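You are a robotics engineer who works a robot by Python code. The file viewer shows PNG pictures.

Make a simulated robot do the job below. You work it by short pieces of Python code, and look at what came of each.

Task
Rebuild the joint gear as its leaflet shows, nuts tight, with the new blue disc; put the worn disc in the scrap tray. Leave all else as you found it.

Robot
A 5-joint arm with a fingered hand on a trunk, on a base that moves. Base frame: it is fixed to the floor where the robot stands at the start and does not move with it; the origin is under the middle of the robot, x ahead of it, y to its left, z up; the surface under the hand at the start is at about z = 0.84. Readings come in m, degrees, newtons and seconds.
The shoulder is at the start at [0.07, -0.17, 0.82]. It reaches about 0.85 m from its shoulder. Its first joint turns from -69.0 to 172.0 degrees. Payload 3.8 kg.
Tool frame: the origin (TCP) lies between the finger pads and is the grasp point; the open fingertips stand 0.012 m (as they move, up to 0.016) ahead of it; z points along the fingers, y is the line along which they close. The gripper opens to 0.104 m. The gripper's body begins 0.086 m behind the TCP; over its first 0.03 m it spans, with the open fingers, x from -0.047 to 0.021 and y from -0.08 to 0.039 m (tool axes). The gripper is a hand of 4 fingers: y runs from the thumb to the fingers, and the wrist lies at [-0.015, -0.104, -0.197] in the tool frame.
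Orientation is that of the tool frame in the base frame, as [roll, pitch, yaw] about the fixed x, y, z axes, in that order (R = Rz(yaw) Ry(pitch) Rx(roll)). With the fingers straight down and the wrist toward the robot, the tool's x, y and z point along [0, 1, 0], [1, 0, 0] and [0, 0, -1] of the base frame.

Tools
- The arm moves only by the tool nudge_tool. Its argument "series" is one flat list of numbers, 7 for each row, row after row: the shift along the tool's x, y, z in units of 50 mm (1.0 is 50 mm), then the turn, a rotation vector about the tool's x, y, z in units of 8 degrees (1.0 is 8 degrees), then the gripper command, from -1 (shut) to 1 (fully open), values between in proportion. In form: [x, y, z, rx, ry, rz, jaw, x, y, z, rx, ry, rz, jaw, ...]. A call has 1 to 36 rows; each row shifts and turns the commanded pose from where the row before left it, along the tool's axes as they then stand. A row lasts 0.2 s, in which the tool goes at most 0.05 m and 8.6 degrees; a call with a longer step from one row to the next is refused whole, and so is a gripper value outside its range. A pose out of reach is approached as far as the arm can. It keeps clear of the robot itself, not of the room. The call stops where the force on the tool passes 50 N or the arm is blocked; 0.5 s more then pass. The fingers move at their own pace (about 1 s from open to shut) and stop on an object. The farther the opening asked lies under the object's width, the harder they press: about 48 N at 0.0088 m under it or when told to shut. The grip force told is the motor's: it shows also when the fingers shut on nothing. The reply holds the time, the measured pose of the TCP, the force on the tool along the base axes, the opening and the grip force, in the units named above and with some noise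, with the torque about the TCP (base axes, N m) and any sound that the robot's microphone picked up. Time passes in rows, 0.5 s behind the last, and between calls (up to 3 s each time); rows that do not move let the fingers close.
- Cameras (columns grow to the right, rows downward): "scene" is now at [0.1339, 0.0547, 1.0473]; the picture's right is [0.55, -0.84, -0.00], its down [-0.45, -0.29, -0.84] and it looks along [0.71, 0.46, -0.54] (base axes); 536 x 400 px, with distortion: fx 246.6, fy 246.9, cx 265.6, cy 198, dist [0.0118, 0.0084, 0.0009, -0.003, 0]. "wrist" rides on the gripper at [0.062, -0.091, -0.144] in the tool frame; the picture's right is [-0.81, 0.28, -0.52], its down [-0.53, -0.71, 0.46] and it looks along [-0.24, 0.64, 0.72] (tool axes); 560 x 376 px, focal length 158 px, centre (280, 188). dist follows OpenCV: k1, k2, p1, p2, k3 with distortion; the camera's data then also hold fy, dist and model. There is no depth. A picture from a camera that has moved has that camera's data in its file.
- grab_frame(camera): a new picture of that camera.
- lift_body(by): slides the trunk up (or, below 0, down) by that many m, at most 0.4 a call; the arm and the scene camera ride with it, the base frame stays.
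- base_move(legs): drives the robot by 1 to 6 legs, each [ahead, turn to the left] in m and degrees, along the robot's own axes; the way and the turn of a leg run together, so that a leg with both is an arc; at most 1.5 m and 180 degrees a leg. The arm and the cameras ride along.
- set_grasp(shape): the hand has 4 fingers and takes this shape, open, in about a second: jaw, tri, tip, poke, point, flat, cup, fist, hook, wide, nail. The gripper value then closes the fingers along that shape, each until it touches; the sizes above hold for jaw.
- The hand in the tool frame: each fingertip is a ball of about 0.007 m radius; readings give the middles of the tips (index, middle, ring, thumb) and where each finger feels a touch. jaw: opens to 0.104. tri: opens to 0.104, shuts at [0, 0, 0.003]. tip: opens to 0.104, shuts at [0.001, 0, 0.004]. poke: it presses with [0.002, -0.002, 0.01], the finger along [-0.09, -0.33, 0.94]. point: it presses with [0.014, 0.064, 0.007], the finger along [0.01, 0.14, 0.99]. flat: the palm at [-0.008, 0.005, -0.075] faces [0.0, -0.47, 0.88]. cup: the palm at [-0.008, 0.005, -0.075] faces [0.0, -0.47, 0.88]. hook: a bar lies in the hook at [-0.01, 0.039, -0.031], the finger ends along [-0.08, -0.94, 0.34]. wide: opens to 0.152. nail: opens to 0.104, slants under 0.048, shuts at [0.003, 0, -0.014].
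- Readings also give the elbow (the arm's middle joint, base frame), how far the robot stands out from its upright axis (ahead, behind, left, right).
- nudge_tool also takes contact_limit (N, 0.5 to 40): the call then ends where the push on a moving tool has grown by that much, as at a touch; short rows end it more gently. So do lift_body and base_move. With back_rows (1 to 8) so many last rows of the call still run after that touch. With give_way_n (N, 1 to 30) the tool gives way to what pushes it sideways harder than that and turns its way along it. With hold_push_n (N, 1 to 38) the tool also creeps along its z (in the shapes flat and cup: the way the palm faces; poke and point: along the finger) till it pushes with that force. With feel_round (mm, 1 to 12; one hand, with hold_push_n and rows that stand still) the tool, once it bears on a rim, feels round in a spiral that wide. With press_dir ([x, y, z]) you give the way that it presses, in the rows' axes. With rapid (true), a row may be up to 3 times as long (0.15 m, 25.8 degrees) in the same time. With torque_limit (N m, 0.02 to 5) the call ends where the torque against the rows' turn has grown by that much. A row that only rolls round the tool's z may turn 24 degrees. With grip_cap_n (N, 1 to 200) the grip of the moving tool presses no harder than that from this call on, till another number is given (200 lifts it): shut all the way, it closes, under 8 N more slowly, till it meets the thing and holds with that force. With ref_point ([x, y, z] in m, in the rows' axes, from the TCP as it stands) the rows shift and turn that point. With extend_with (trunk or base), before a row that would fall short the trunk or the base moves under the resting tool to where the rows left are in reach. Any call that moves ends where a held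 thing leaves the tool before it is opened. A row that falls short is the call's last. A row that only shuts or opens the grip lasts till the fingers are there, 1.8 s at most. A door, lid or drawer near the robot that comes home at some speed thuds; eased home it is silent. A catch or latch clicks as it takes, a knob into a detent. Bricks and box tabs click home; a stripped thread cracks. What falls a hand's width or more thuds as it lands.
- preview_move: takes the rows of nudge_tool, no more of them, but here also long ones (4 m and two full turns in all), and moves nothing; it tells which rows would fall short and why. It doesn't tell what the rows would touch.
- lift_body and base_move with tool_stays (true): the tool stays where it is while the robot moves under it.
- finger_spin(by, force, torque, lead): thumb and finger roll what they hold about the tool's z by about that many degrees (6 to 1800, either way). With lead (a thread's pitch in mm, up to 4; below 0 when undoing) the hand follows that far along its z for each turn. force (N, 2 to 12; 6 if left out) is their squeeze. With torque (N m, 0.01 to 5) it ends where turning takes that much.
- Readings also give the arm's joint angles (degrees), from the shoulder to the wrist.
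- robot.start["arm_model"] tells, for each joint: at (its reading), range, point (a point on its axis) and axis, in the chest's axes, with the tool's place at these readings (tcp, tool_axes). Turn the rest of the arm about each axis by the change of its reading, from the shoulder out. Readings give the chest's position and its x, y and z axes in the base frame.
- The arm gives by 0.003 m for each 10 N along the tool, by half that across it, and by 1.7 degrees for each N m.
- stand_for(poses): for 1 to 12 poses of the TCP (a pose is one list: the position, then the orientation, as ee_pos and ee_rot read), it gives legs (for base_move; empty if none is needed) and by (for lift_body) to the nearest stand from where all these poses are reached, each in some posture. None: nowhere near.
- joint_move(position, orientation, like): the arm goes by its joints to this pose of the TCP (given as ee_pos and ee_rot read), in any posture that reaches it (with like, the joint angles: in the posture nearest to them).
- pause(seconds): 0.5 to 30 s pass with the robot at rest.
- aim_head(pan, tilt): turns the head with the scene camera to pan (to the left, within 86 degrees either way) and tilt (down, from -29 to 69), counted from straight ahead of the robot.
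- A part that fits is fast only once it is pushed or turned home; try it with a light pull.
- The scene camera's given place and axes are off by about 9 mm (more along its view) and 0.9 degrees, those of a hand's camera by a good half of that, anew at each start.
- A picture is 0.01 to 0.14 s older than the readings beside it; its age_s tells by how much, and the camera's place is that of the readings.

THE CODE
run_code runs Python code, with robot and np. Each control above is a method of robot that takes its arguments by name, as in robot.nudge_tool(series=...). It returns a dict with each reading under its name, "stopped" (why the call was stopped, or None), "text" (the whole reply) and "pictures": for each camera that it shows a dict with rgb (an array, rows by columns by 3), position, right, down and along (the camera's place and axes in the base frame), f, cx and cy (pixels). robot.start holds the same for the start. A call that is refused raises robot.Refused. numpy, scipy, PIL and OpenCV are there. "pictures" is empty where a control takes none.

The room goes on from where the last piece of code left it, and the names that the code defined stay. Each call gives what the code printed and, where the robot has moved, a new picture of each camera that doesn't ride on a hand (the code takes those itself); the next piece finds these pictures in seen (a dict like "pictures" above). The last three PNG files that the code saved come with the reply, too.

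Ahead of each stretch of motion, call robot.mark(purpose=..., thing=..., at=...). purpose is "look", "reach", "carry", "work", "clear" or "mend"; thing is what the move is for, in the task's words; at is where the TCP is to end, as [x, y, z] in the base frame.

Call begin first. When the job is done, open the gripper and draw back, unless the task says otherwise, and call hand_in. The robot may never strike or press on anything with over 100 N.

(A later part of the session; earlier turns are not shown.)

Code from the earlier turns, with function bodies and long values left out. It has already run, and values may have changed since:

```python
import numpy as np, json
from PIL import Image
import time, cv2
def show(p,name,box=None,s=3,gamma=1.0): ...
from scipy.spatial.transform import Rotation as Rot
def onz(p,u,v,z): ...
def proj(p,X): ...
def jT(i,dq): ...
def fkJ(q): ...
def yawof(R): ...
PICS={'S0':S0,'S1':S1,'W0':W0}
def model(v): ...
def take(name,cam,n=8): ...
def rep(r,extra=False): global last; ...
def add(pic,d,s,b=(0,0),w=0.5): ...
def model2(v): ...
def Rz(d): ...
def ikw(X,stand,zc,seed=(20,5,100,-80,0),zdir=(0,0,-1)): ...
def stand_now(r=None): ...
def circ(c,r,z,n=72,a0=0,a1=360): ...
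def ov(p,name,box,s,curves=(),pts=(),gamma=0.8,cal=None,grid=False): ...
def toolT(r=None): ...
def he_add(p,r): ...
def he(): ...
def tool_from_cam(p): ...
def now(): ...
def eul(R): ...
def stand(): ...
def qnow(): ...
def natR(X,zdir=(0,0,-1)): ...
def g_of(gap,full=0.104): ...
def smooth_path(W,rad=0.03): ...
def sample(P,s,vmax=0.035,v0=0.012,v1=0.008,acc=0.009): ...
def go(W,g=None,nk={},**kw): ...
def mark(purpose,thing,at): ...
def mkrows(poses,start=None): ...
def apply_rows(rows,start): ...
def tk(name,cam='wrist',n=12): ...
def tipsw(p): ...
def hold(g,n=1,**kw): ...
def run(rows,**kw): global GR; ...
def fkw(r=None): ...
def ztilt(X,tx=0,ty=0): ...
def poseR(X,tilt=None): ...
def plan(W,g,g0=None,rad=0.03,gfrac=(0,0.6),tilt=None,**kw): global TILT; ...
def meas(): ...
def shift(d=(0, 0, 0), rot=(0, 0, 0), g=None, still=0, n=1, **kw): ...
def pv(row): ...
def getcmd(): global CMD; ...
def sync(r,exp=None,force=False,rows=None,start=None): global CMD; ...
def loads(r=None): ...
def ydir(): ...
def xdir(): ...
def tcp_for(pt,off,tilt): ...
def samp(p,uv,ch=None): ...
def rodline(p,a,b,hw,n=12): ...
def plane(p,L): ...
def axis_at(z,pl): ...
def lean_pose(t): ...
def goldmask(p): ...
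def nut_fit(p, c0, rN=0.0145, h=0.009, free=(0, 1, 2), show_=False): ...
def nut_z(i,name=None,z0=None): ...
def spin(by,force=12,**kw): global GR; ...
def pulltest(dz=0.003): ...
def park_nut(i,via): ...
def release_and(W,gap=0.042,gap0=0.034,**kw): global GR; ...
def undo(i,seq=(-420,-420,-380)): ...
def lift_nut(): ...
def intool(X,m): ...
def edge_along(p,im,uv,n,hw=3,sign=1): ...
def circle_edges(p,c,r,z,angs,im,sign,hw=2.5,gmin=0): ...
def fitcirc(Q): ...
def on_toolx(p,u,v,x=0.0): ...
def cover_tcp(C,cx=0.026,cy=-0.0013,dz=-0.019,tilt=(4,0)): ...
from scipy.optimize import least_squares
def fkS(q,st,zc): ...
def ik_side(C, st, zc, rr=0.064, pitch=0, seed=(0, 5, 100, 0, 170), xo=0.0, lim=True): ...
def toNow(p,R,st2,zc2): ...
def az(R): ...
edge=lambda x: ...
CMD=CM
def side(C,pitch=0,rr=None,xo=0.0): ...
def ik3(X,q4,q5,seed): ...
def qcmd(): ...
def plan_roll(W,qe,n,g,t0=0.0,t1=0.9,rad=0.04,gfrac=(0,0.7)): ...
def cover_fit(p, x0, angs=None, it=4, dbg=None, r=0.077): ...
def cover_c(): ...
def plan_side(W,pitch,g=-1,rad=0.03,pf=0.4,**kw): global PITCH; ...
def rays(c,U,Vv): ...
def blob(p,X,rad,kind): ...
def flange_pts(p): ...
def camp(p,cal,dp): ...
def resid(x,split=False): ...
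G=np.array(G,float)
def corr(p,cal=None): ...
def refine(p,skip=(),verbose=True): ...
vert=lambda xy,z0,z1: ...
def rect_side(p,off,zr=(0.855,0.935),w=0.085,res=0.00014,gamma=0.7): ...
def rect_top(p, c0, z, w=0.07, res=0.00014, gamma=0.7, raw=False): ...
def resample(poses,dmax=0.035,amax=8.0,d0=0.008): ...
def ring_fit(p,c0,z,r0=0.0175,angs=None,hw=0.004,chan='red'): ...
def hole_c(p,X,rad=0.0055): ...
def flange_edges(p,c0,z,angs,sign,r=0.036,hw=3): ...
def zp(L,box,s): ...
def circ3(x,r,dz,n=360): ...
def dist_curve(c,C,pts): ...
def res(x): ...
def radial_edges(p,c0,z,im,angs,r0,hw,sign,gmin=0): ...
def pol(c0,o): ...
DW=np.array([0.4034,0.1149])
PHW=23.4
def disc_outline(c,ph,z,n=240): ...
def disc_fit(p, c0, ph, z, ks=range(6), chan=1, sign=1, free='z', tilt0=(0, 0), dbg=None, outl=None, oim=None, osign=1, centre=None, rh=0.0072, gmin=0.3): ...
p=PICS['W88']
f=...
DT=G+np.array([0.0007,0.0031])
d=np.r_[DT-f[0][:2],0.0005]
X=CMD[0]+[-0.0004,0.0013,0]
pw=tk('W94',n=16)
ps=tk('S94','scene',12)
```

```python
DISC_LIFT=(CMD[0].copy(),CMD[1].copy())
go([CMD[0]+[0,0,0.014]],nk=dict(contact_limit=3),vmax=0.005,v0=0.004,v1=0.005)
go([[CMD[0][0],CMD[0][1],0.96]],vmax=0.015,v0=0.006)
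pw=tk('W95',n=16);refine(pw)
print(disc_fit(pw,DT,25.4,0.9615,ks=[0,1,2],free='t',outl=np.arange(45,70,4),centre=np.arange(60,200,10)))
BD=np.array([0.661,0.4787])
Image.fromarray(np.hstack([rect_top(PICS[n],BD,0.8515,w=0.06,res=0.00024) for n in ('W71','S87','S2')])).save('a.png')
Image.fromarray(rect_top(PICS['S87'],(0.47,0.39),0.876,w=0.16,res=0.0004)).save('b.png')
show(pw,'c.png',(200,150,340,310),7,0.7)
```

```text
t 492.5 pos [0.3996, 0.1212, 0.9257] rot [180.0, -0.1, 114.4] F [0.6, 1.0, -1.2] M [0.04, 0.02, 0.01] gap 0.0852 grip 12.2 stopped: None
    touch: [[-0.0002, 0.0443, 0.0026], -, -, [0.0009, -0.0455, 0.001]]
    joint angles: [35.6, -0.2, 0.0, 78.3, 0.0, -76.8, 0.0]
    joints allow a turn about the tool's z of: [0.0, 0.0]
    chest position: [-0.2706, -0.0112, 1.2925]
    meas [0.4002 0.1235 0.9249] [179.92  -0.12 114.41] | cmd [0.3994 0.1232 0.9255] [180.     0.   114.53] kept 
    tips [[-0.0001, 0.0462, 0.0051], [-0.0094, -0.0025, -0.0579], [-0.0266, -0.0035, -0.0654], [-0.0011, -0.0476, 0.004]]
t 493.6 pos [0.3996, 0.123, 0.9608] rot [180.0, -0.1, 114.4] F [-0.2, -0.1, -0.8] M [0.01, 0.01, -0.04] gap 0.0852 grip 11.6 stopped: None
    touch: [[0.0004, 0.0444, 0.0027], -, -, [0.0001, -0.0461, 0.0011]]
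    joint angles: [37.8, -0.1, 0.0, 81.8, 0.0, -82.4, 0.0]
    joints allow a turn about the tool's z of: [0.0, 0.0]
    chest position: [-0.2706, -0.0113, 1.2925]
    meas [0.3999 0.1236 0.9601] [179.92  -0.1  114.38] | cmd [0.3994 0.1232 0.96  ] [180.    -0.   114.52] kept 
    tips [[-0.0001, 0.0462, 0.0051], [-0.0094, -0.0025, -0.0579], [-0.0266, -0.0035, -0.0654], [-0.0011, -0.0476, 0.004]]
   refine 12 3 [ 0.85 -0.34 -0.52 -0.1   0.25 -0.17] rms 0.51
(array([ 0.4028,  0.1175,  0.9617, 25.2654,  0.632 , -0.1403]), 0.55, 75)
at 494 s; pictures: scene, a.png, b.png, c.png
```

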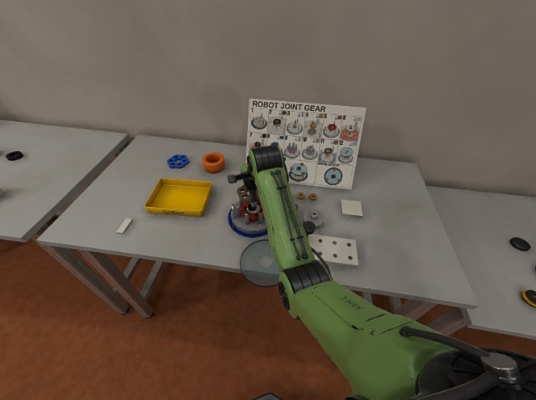

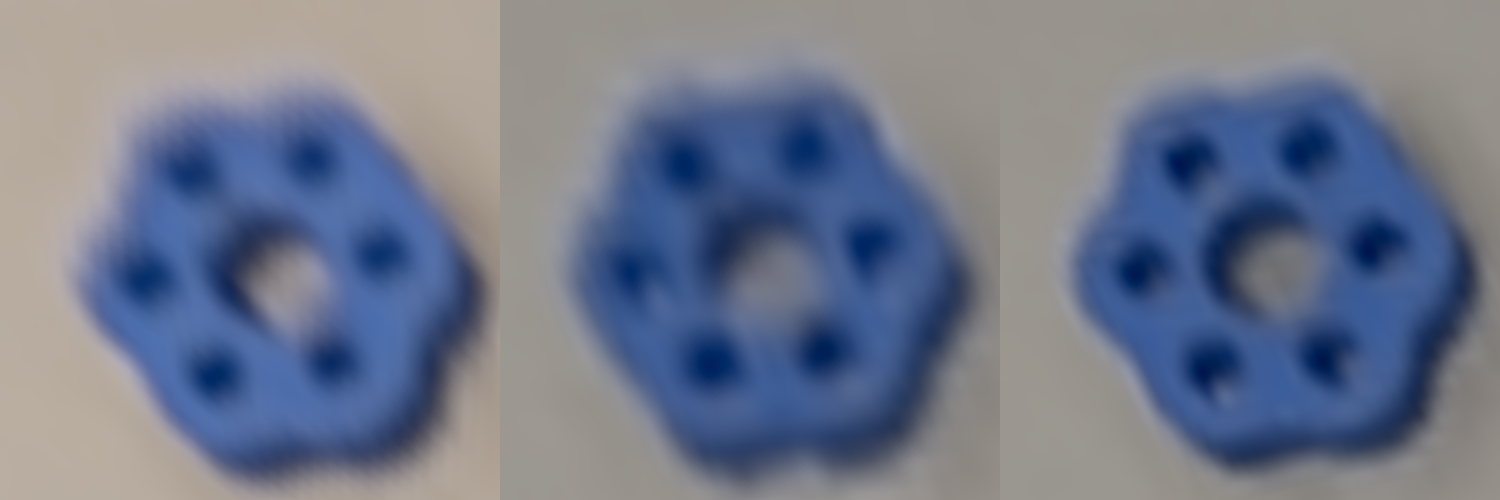

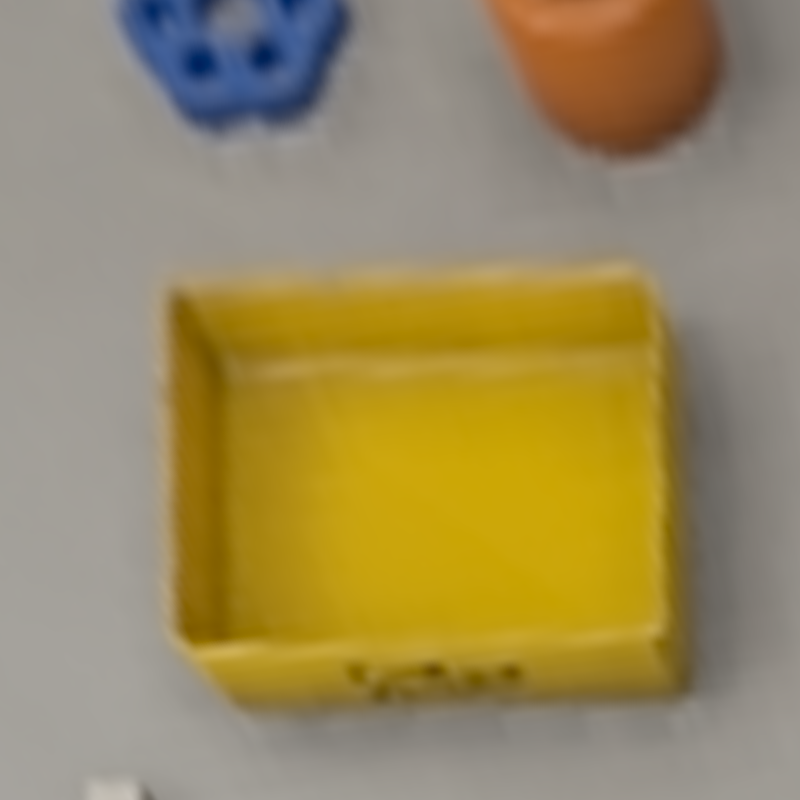

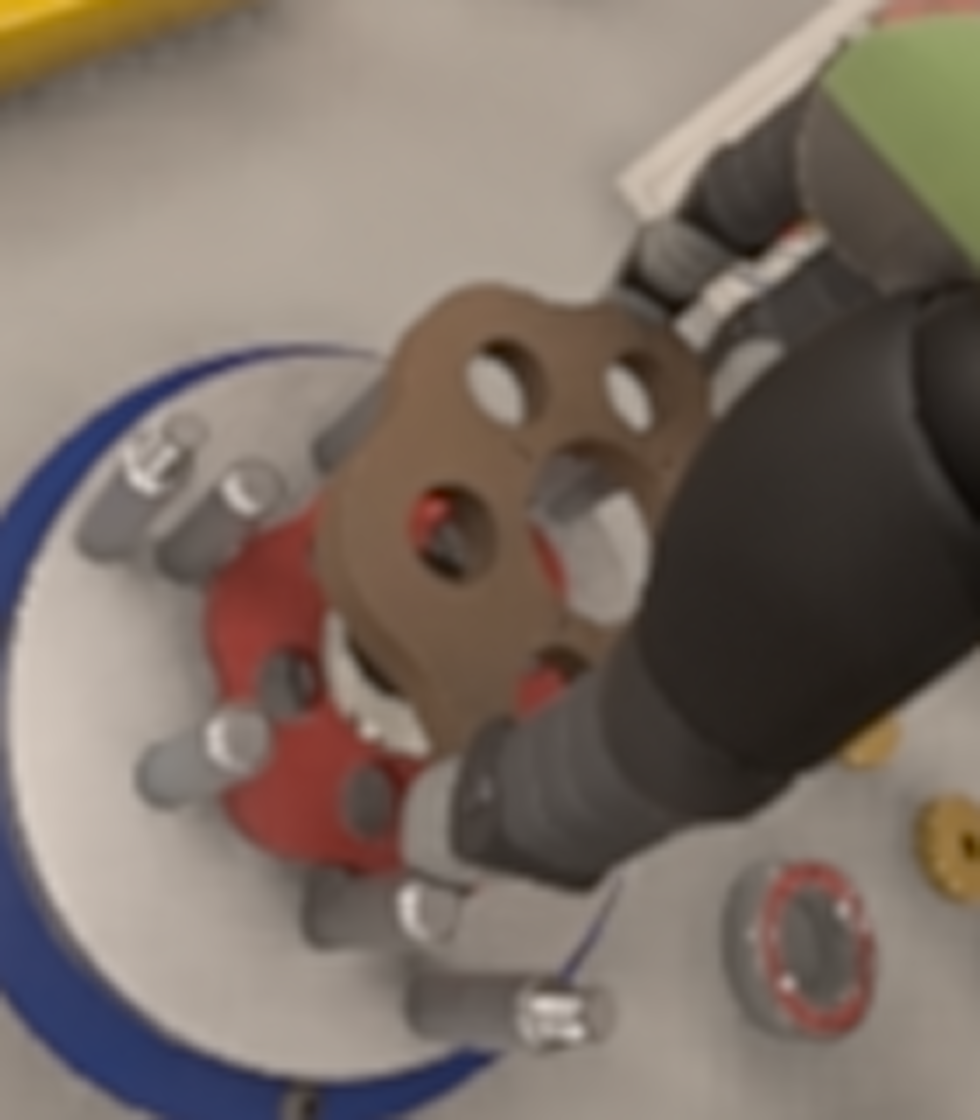

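```python
def leg(st,s,t):
    h=np.radians(st[2]);a=np.radians(t);L=s if abs(a)<1e-6 else 2*s/a*np.sin(a/2)
    return (st[0]+L*np.cos(h+a/2),st[1]+L*np.sin(h+a/2),st[2]+t)
def ride(X,s0,s1): return np.array([s1[0],s1[1],0])+Rz(s1[2]-s0[2])@(np.array(X)-[s0[0],s0[1],0])
st,zc=stand();TR=np.array([0.446,0.384])
s=least_squares(lambda v:ride([0.4028,0.1175,0],st,leg(st,*v))[:2]-TR,[0.14,17.]);L1=s.x;D1=leg(st,*L1);print(L1,D1)
BD=np.array([0.6593,0.4763])
for s2 in (0.19,0.21,0.23):
    D2=leg(D1,s2,0);ok,q,R=ikw([0.657,0.4795,0.85],D2,zc,seed=qnow());print(s2,np.round(D2,3),ok,np.round(q,1),eul(R)[2]-90)
mark('carry','worn disc (to the scrap tray)',[TR[0],TR[1],0.856])
r=rep(robot.base_move(legs=[[float(L1[0]),float(L1[1])]]));sync(r);print(stand())
pw=tk('W96',n=12);ps=tk('S96','scene',24);refine(ps)
tr=[[0.519,0.29,0.876],[0.513,0.482,0.876],[0.372,0.478,0.876],[0.376,0.284,0.876]]
ov(pw,'a.png',(100,60,400,360),3.5,[],tr,gamma=0.7)
Image.fromarray(rect_top(ps,G,0.8945,w=0.08,res=0.00016)).save('b.png')
```

```text
[ 0.1337 17.2682] (np.float64(-0.15881347869075618), np.float64(0.06111045823702182), np.float64(41.56750292569406))
0.19 [-0.017  0.187 41.568] True [ 39.6   6.   55.3 -58.3   7.7] 31.516960903670892
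0.21 [-0.002  0.2   41.568] True [ 35.1   6.3  63.4 -62.    8.6] 31.017568897775703
0.23 [ 0.013  0.214 41.568] True [ 31.    6.6  70.5 -65.    9.5] 30.54133832009788
t 495.5 pos [0.4397, 0.384, 0.9595] rot [179.9, -0.2, 131.5] F [-0.3, -0.1, -0.8] M [-0.02, -0.01, 0.0] gap 0.0852 grip 12.0 stopped: None
    touch: [[-0.0002, 0.0447, 0.003], -, -, [0.0, -0.0461, 0.0009]]
    joint angles: [37.7, -0.1, 0.0, 81.8, 0.0, -82.5, 0.0]
    chest position: [-0.1622, 0.0578, 1.2933]
    meas [0.44   0.3844 0.9601] [179.91  -0.14 131.48] | cmd [0.4398 0.3852 0.96  ] [179.99  -0.11 131.5 ] read 
    tips [[-0.0001, 0.0462, 0.0051], [-0.0094, -0.0025, -0.0579], [-0.0266, -0.0035, -0.0654], [-0.0011, -0.0476, 0.004]]
((-0.1622, 0.0578, np.float64(41.39182256513267)), 1.2933)
   refine 0 6 [-0.09 -0.06 -0.08  0.1  -0.59  0.39] rms 0.32
at 496 s; pictures: scene, a.png, b.png
```

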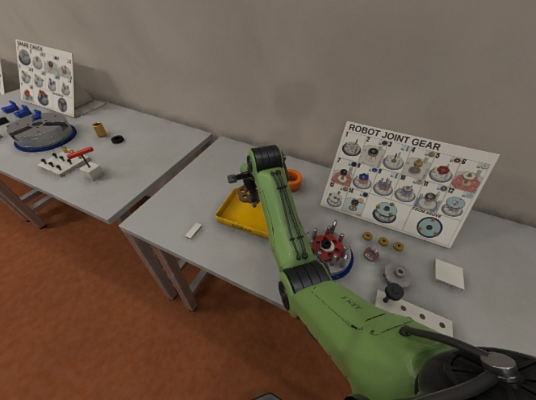

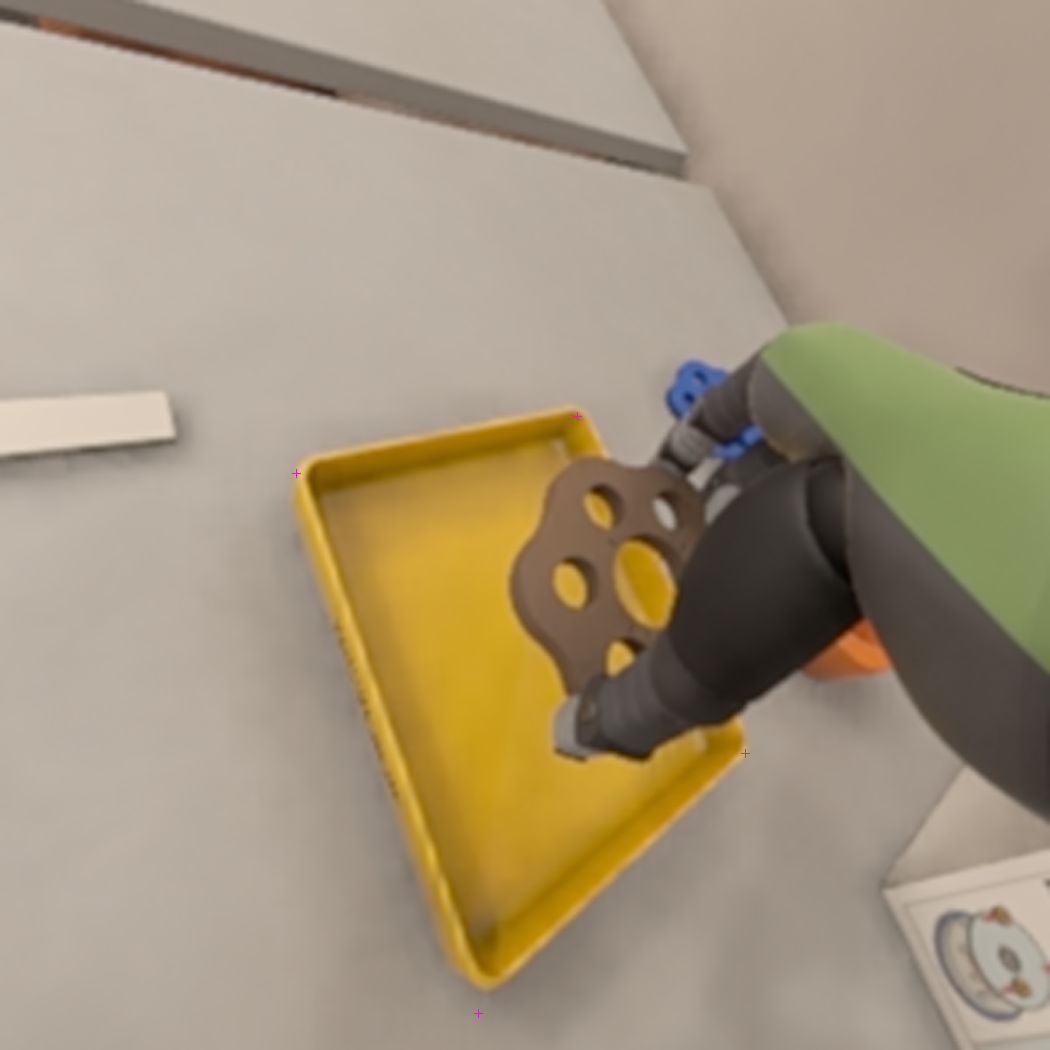

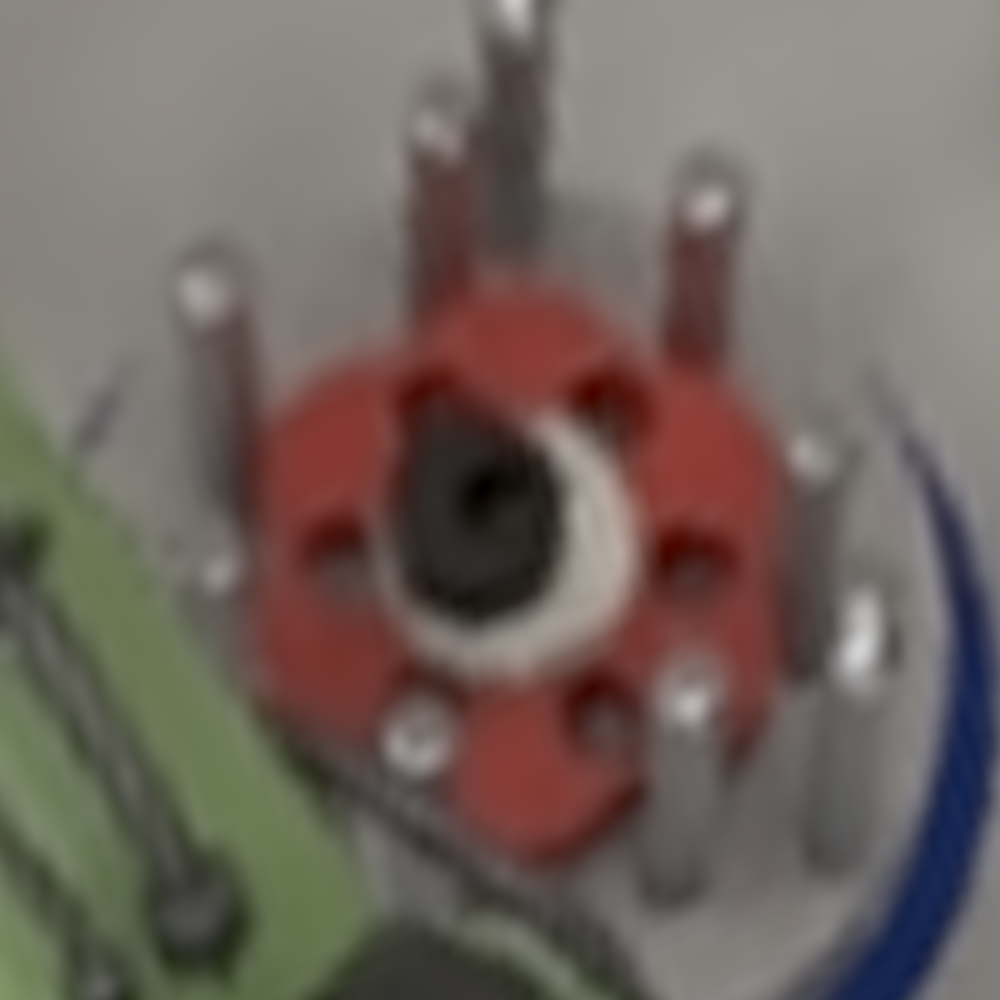

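```python
go([[0.447,0.390,0.93],[0.447,0.390,0.864]],vmax=0.024,rad=0.02)
go([[0.447,0.390,0.853]],nk=dict(contact_limit=2),vmax=0.003,v0=0.003,v1=0.002);loads()
pw=tk('W97',n=8);show(pw,'a.png',(130,60,400,340),3.5,0.7)
```

```text
t 496.9 pos [0.4459, 0.3902, 0.8648] rot [-180.0, -0.2, 131.5] F [0.2, 0.1, -2.1] M [-0.02, 0.0, -0.01] gap 0.0852 grip 11.7 stopped: None
    touch: [[-0.0006, 0.0453, 0.0036], -, -, [-0.0002, -0.0462, 0.0007]]
    joint angles: [34.6, -0.1, 0.0, 67.5, 0.0, -65.1, 0.0]
    joints allow a turn about the tool's z of: [0.0, 0.0]
    chest position: [-0.1615, 0.0593, 1.2937]
    meas [0.4459 0.3908 0.8641] [-179.98   -0.12  131.5 ] | cmd [0.447 0.39  0.864] [180.     0.   131.53] kept 
    tips [[-0.0001, 0.0462, 0.0051], [-0.0094, -0.0025, -0.0579], [-0.0266, -0.0035, -0.0654], [-0.0011, -0.0476, 0.004]]
t 498.5 pos [0.4475, 0.3901, 0.8552] rot [-180.0, -0.1, 131.5] F [0.3, 0.3, -0.8] M [0.01, -0.01, 0.01] gap 0.0852 grip 11.8 stopped: stopped in row 4: the force on the tool changed by as much as was asked; the commanded pose now lies on the row's line, as far along as the tool got
    touch: [[-0.0006, 0.0442, 0.0027], -, -, [-0.0002, -0.0454, 0.0013]]
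    joint angles: [34.6, -0.1, 0.0, 65.8, 0.0, -63.4, 0.0]
    joints allow a turn about the tool's z of: [0.0, 0.0]
    chest position: [-0.1616, 0.0592, 1.2937]
    stopped in row 4: the force on the tool changed by as much as was asked; the commanded pose now lies on the row's line, as far along as the tool got
    meas [0.4473 0.3908 0.8553] [179.95  -0.06 131.5 ] | cmd [0.4473 0.39   0.855 ] [179.99   0.02 131.42] read 
    tips [[-0.0001, 0.0462, 0.0051], [-0.0094, -0.0025, -0.0579], [-0.0266, -0.0035, -0.0654], [-0.0011, -0.0476, 0.004]]
    tool F [0.03 0.42 0.8 ] tool M [-0.014  0.001 -0.01 ]
at 498 s; pictures: scene, a.png
```

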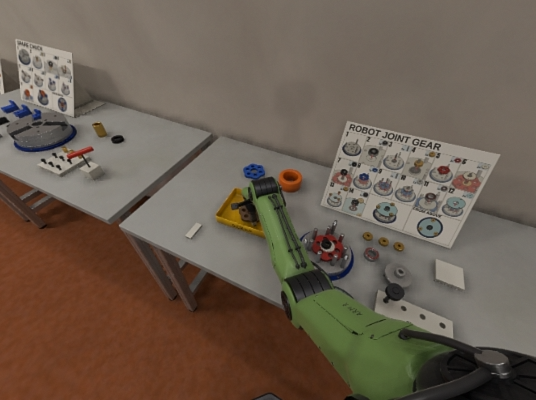

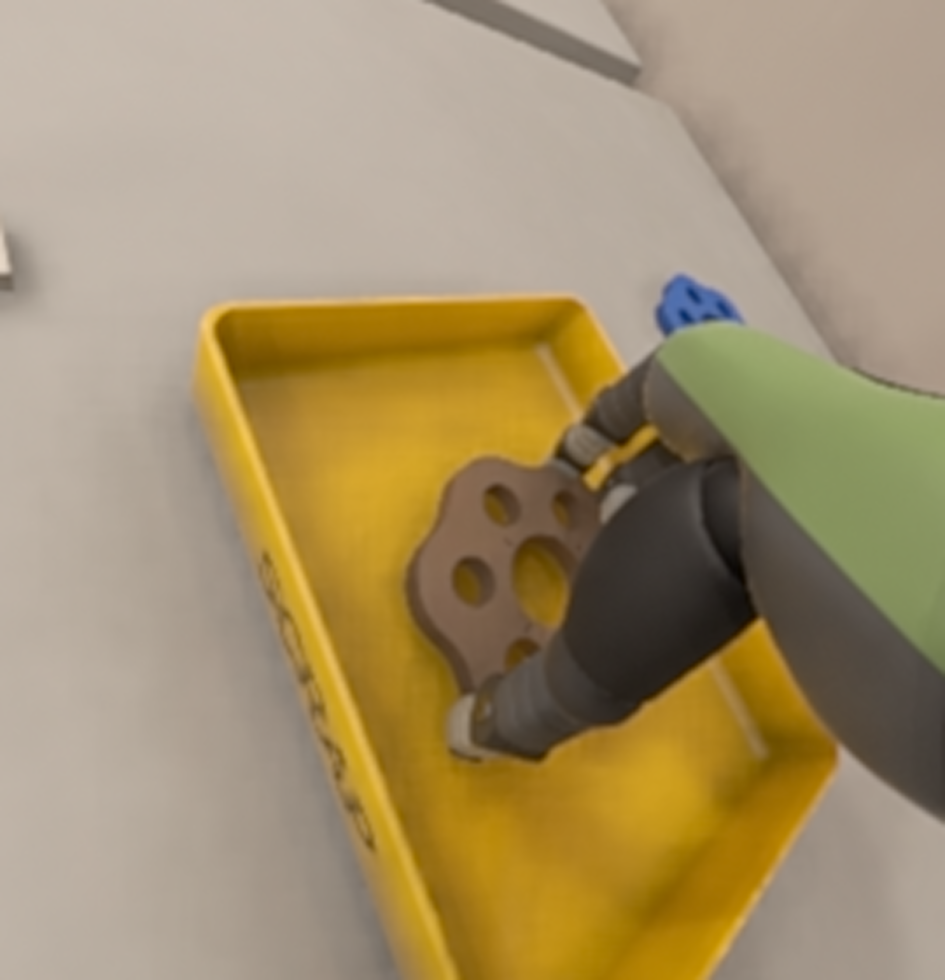

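```python
mark('clear','worn disc',[0.447,0.39,0.935])
GR=1.0
run([0,0,0,0,0,0,1.0]+plan([[0.447,0.39,0.935]],1.0,vmax=0.024,v0=0.006))
st,zc=stand();STAND_D1=st
for t2 in (0,-1,-2,-3):
    D2=leg(st,0.21,t2);ok,q,R=ikw([0.658,0.4785,0.853],D2,zc,seed=qnow());print(t2,np.round(D2,3),ok,np.round(q,1),eul(R)[2]-90)
pw=tk('W98',n=16);ps=tk('S98','scene',24);refine(ps)
bl=lambda p:(lambda a:(a[...,2]+a[...,1]))(p['rgb'].astype(float))
for n in ('S98','S2'):
    Image.fromarray(rect_top(PICS[n],BD,0.8515,w=0.06,res=0.00016)).save('b.png')
    print(n,disc_fit(PICS[n],BD,35.7,0.8515,chan=1,free='',centre=None))
p=PICS['W71'];a=p['rgb'].astype(float)
print('orig worn',disc_fit(p,G+[0.0004,0.003],28,0.8945,ks=[],free='',outl=np.r_[np.arange(18,52,3),np.arange(70,100,3),np.arange(-35,-10,3)]))
show(pw,'a.png',(130,60,400,340),3.5,0.7)
```

```text
t 504.9 pos [0.4465, 0.3906, 0.9363] rot [179.9, 0.0, 131.4] F [0.2, -0.3, 0.6] M [0.03, 0.0, -0.03] gap 0.0915 grip 0.1 stopped: None
    joint angles: [37.5, 0.0, 0.0, 76.9, 0.0, -77.3, 0.0]
    joints allow a turn about the tool's z of: [0.0, 0.0]
    chest position: [-0.1618, 0.0591, 1.2937]
    meas [0.4467 0.3903 0.936 ] [179.93   0.02 131.41] | cmd [0.447 0.39  0.935] [180.     0.   131.43] kept 
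    tips [[-0.0008, 0.0578, 0.0019], [-0.0086, -0.0043, -0.0467], [-0.0246, -0.0069, -0.0552], [0.0, -0.06, 0.0012]]
0 [-0.004  0.198 41.404] True [ 36.    6.2  62.1 -61.6   8.4] 31.029826731391907
-1 [-0.003  0.197 40.404] True [ 36.7   5.   61.1 -61.1   6.7] 32.05182117438265
-2 [-0.002  0.195 39.404] True [ 37.4   3.8  59.9 -60.5   5. ] 33.051066967063804
-3 [-0.001  0.194 38.404] True [ 38.2   2.6  58.7 -60.    3.4] 34.02797563287855
   refine 0 6 [-0.13 -0.05 -0.03  0.13 -0.49  0.31] rms 0.26
S98 (array([ 0.6563,  0.4655,  0.8516, 32.0546,  0.002 , -0.0001]), 0.84, 122)
S2 (array([ 0.6597,  0.4765,  0.8513, 35.6653, -0.0031,  0.0019]), 0.22, 144)
orig worn (array([ 0.4024,  0.1172,  0.8944, 27.3309,  0.0004,  0.0004]), 0.28, 29)
at 510 s; pictures: scene, b.png, a.png
```

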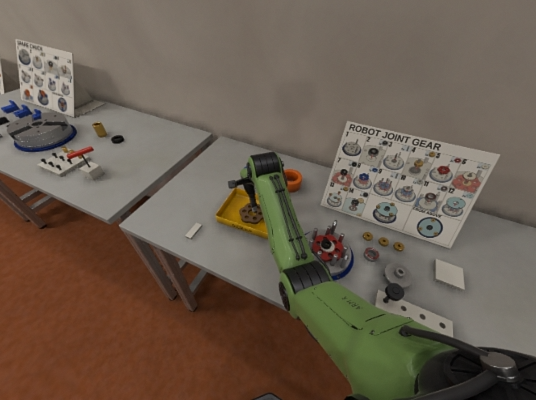

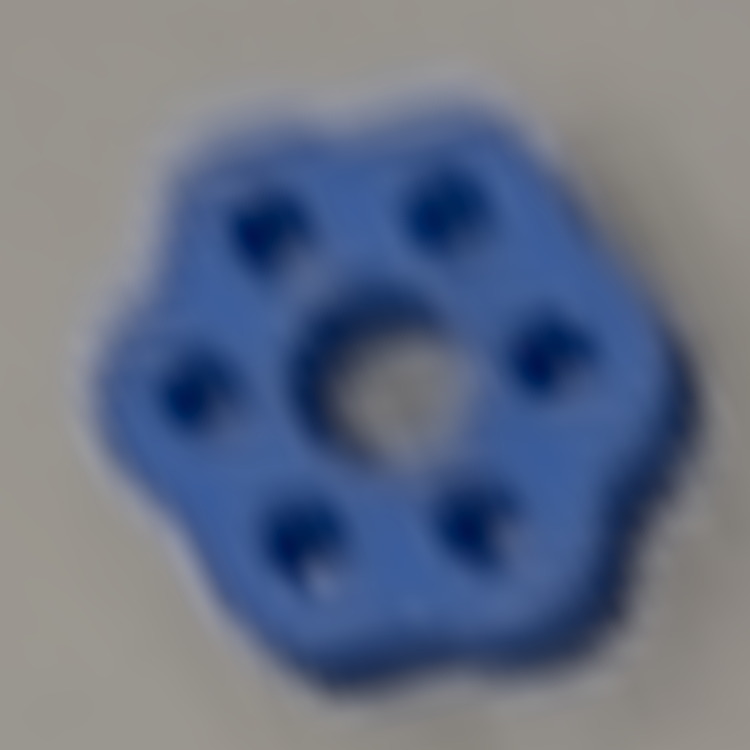

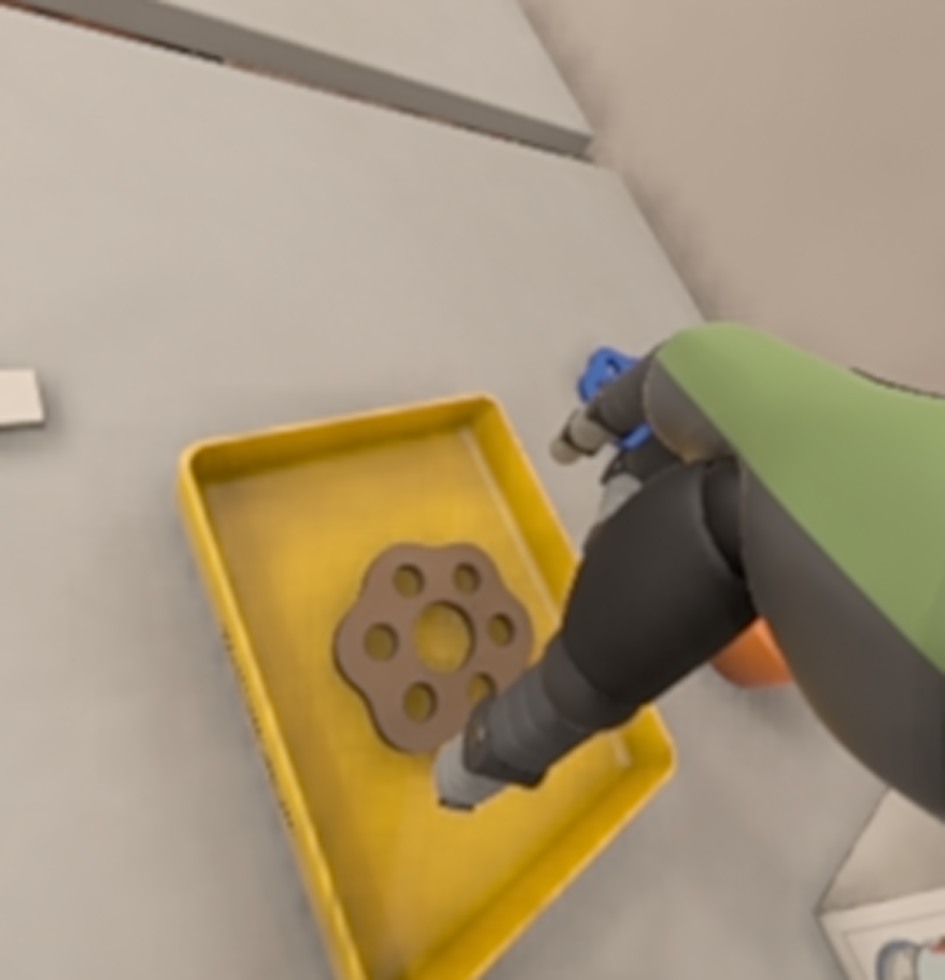

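```python
BD=np.array([0.6597,0.4765]);PHB=35.67
mark('reach','blue disc',[0.658,0.479,0.853])
r=rep(robot.base_move(legs=[[0.215,-2.0]]),True);sync(r);STAND_D2=stand()
xh=np.array([-np.sin(np.radians(33)),np.cos(np.radians(33))]);yh=np.array([np.cos(np.radians(33)),np.sin(np.radians(33))])
Xb=np.r_[BD+0.0025*xh-0.001*yh,0.853];print(Xb,eul(poseR(Xb)))
pw=tk('W99',n=16);ps=tk('S99','scene',24);refine(ps)
print(disc_fit(pw,BD,PHB,0.8513,chan=1,free='',ks=[1,2,3],centre=None,dbg=('a.png',(220,130,380,300),6)))
Image.fromarray(rect_top(ps,G,0.8945,w=0.08,res=0.00016)).save('b.png')
```

```text
t 512.4 pos [0.6194, 0.5096, 0.9355] rot [180.0, 0.0, 129.5] F [-0.6, -0.5, 0.3] M [0.0, 0.02, 0.0] gap 0.0915 grip 0.1 stopped: None
    clock: 512.4
    ee_pos: [0.6194, 0.5096, 0.9355]
    ee_rot: [180.0, 0.0, 129.5]
    wrist_force: [-0.6, -0.5, 0.3]
    moment: [0.0, 0.02, 0.0]
    finger_gap: 0.0915
    grasp_force: 0.1
    shape: tip
    fingertips: [[-0.0008, 0.0578, 0.0019], [-0.0086, -0.0043, -0.0467], [-0.0246, -0.0069, -0.0552], [0.0, -0.06, 0.0012]]
    joint angles: [37.5, -0.1, 0.0, 76.8, 0.0, -77.3, 0.0]
    elbow: [0.3396, 0.2599, 1.0435]
    trunk travel left (down, up): [-0.746, 0.194]
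    robot x, y, heading: [-0.0001, 0.2003, 39.4]
    stands out: [0.742, 0.272, 0.309, 0.309]
    chest position: [0.0001, 0.199, 1.2933]
    chest axes: [[0.7723, 0.6353, 0.0005], [-0.6353, 0.7723, 0.0], [-0.0004, -0.0003, 1.0]]
    head pan, tilt: [-18.0, 45.1]
    meas [0.6196 0.5099 0.9346] [180.    -0.05 129.48] | cmd [0.6199 0.5103 0.935 ] [179.95  -0.04 129.5 ] read 
    tips [[-0.0008, 0.0578, 0.0019], [-0.0086, -0.0043, -0.0467], [-0.0246, -0.0069, -0.0552], [0.0, -0.06, 0.0012]]
[0.6575 0.4781 0.853 ] [180.     -0.    122.712]
   refine 0 3 [-0.09  0.03 -0.12 -0.36 -0.72 -0.04] rms 0.42
(array([ 0.6611,  0.4785,  0.851 , 35.9925, -0.0011,  0.0014]), 0.4, 56)
at 518 s; pictures: scene, a.png, b.png
```

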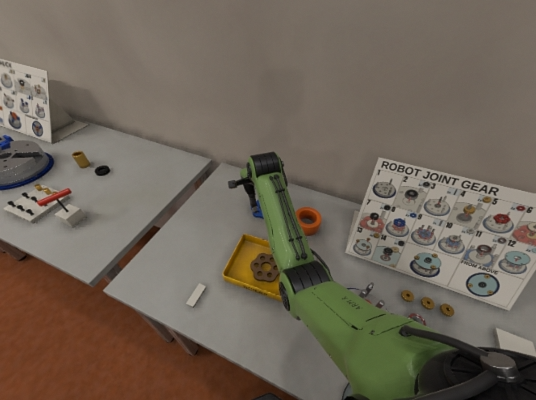

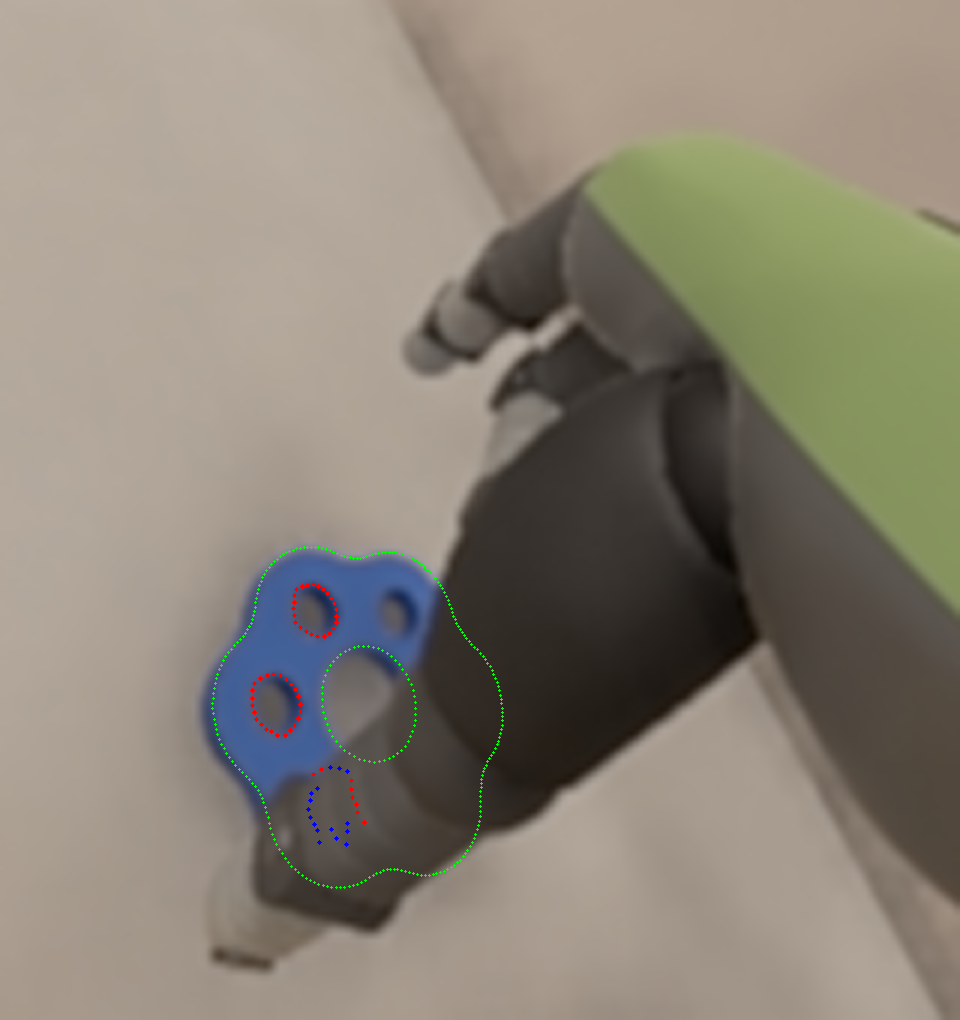

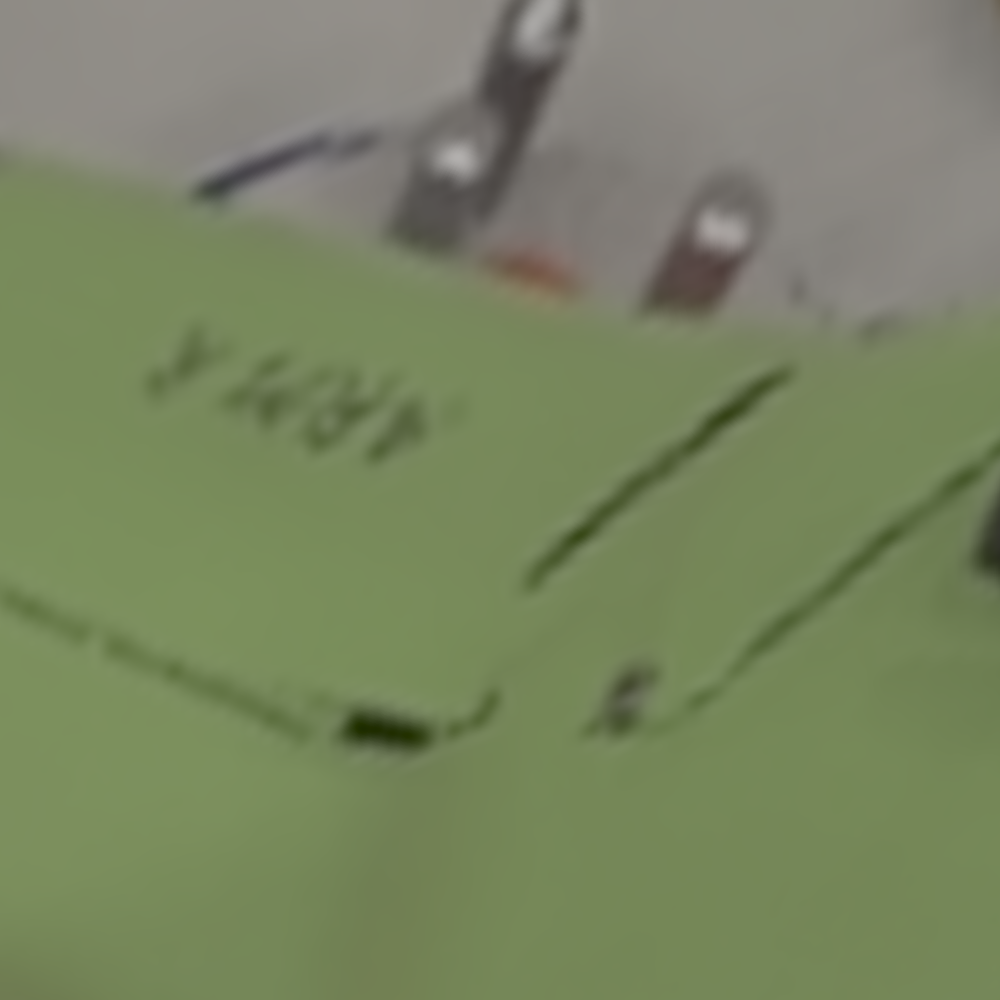

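```python
BD=np.array([0.6610,0.4784]);Xb=np.r_[BD+0.0025*xh-0.001*yh,0.853]
go([Xb+[0,0,0.06],Xb+[0,0,0.02]],vmax=0.02,rad=0.02)
pw=tk('W100',n=16)
def bluefit(p,c,ph,z,free='z',dbg=None,ks=(0,1,2),outl=None,centre=None,tilt0=(0,0)):
    a=p['rgb'].astype(float);f=a[...,2]-0.7*a[...,0]
    yaw=eul(p['cmd'][1])[2]-90
    return disc_fit(p,c,ph,z,ks=ks,chan=f,free=free,outl=(yaw+np.arange(18,62,3)) if outl is None else outl,oim=f,osign=-1,centre=(yaw+np.arange(-10,170,10)) if centre is None else centre,dbg=dbg,tilt0=tilt0)
print(bluefit(pw,BD,36,0.851,'z',dbg=('a.png',(215,160,325,290),8)));print(bluefit(pw,BD,36,0.851,''));print(bluefit(PICS['W99'],BD,36,0.851,'',centre=np.arange(40,170,10)))
```

```text
t 521.5 pos [0.6588, 0.4794, 0.8722] rot [-179.7, 0.0, 122.5] F [-0.1, 0.0, 0.1] M [0.0, 0.0, 0.0] gap 0.0915 grip 0.1 stopped: None
    joint angles: [36.9, 4.1, 0.0, 65.0, 0.0, -65.3, 5.5]
    joints allow a turn about the tool's z of: [0.0, 0.0]
    chest position: [0.0004, 0.1988, 1.2942]
    meas [0.6582 0.4792 0.8732] [-179.79   -0.03  122.55] | cmd [0.6588 0.48   0.873 ] [180.    -0.   122.69] kept 
    tips [[-0.0008, 0.0578, 0.0019], [-0.0086, -0.0043, -0.0467], [-0.0246, -0.0069, -0.0552], [0.0, -0.06, 0.0012]]
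(array([ 0.6637,  0.4784,  0.849 , 36.3101, -0.    , -0.    ]), 0.13, 105)
(array([ 0.6634,  0.4784,  0.8494, 36.3183, -0.0009,  0.0009]), 0.19, 105)
(array([ 0.6638,  0.4784,  0.8462, 36.2511, -0.0005,  0.0021]), 0.46, 100)
at 524 s; pictures: scene, a.png
```

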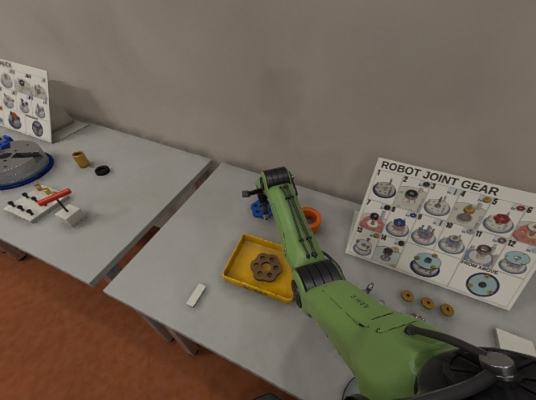

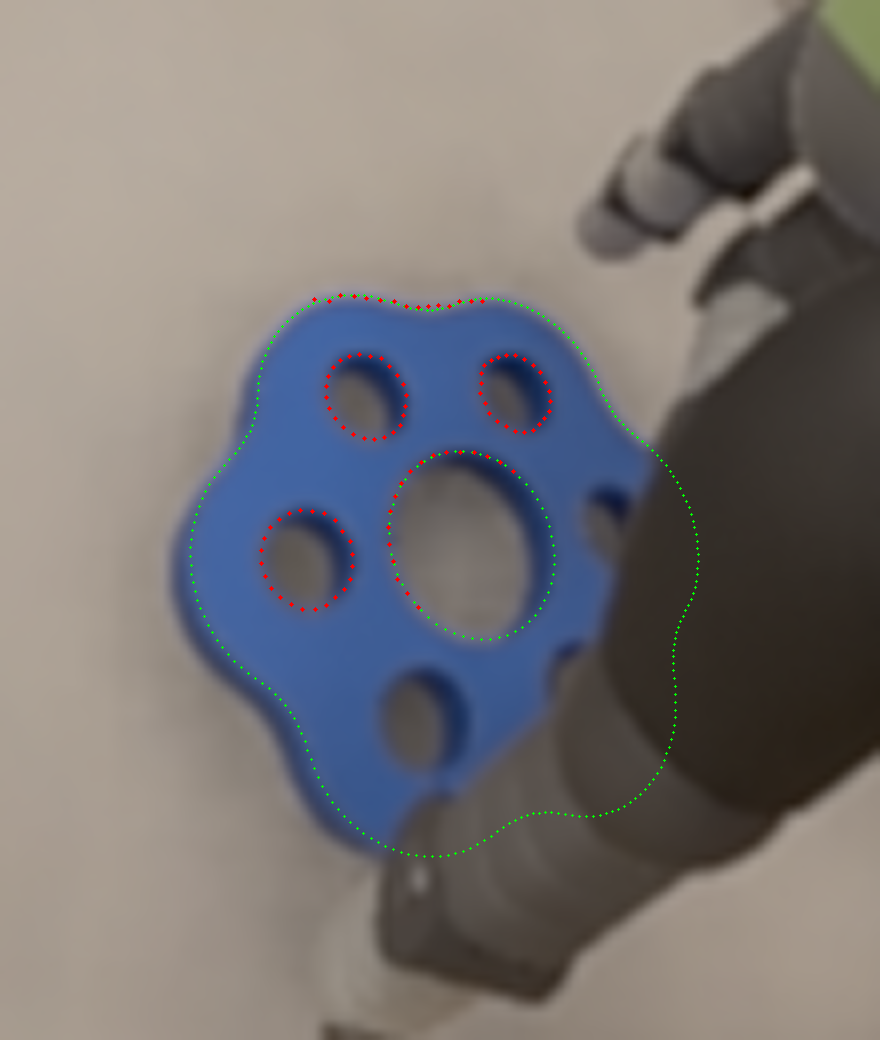

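```python
p=PICS['W98'];c=corr(p);c0=onz(c,130+443/3.5,60+638/3.5,0.852);print(c0)
a=p['rgb'].astype(float);f=a[...,2]-0.5*a[...,1]
print(disc_fit(p,c0,42.5,0.852,ks=(0,1,2,3),chan=f,free='z',outl=np.arange(40,110,3),oim=f,osign=-1,centre=np.arange(0,360,10),dbg=('a.png',(215,205,295,285),12)))
def wall(p,x,ths,box,s,name):
    C=[]
    for t in ths: C+=[disc_outline(x[:2],x[3],x[2]-t,200),circ(x[:2],0.0148,x[2]-t,50)]
    return ov(p,name,box,s,C,gamma=0.7)
A=wall(PICS['W100'],[0.6637,0.4784,0.849,36.3],[0.008],(230,190,295,275),11,None)
B=wall(PICS['W95'],[0.4028,0.1175,0.9617,25.27],[0.008],(235,185,300,270),11,None)
Image.fromarray(np.hstack([A,B])).save('b.png')
```

```text
[0.4516 0.3828 0.852 ]
(array([ 0.4516,  0.3845,  0.8544, 43.0352,  0.0016,  0.0021]), 0.43, 156)
at 524 s; pictures: a.png, b.png
```

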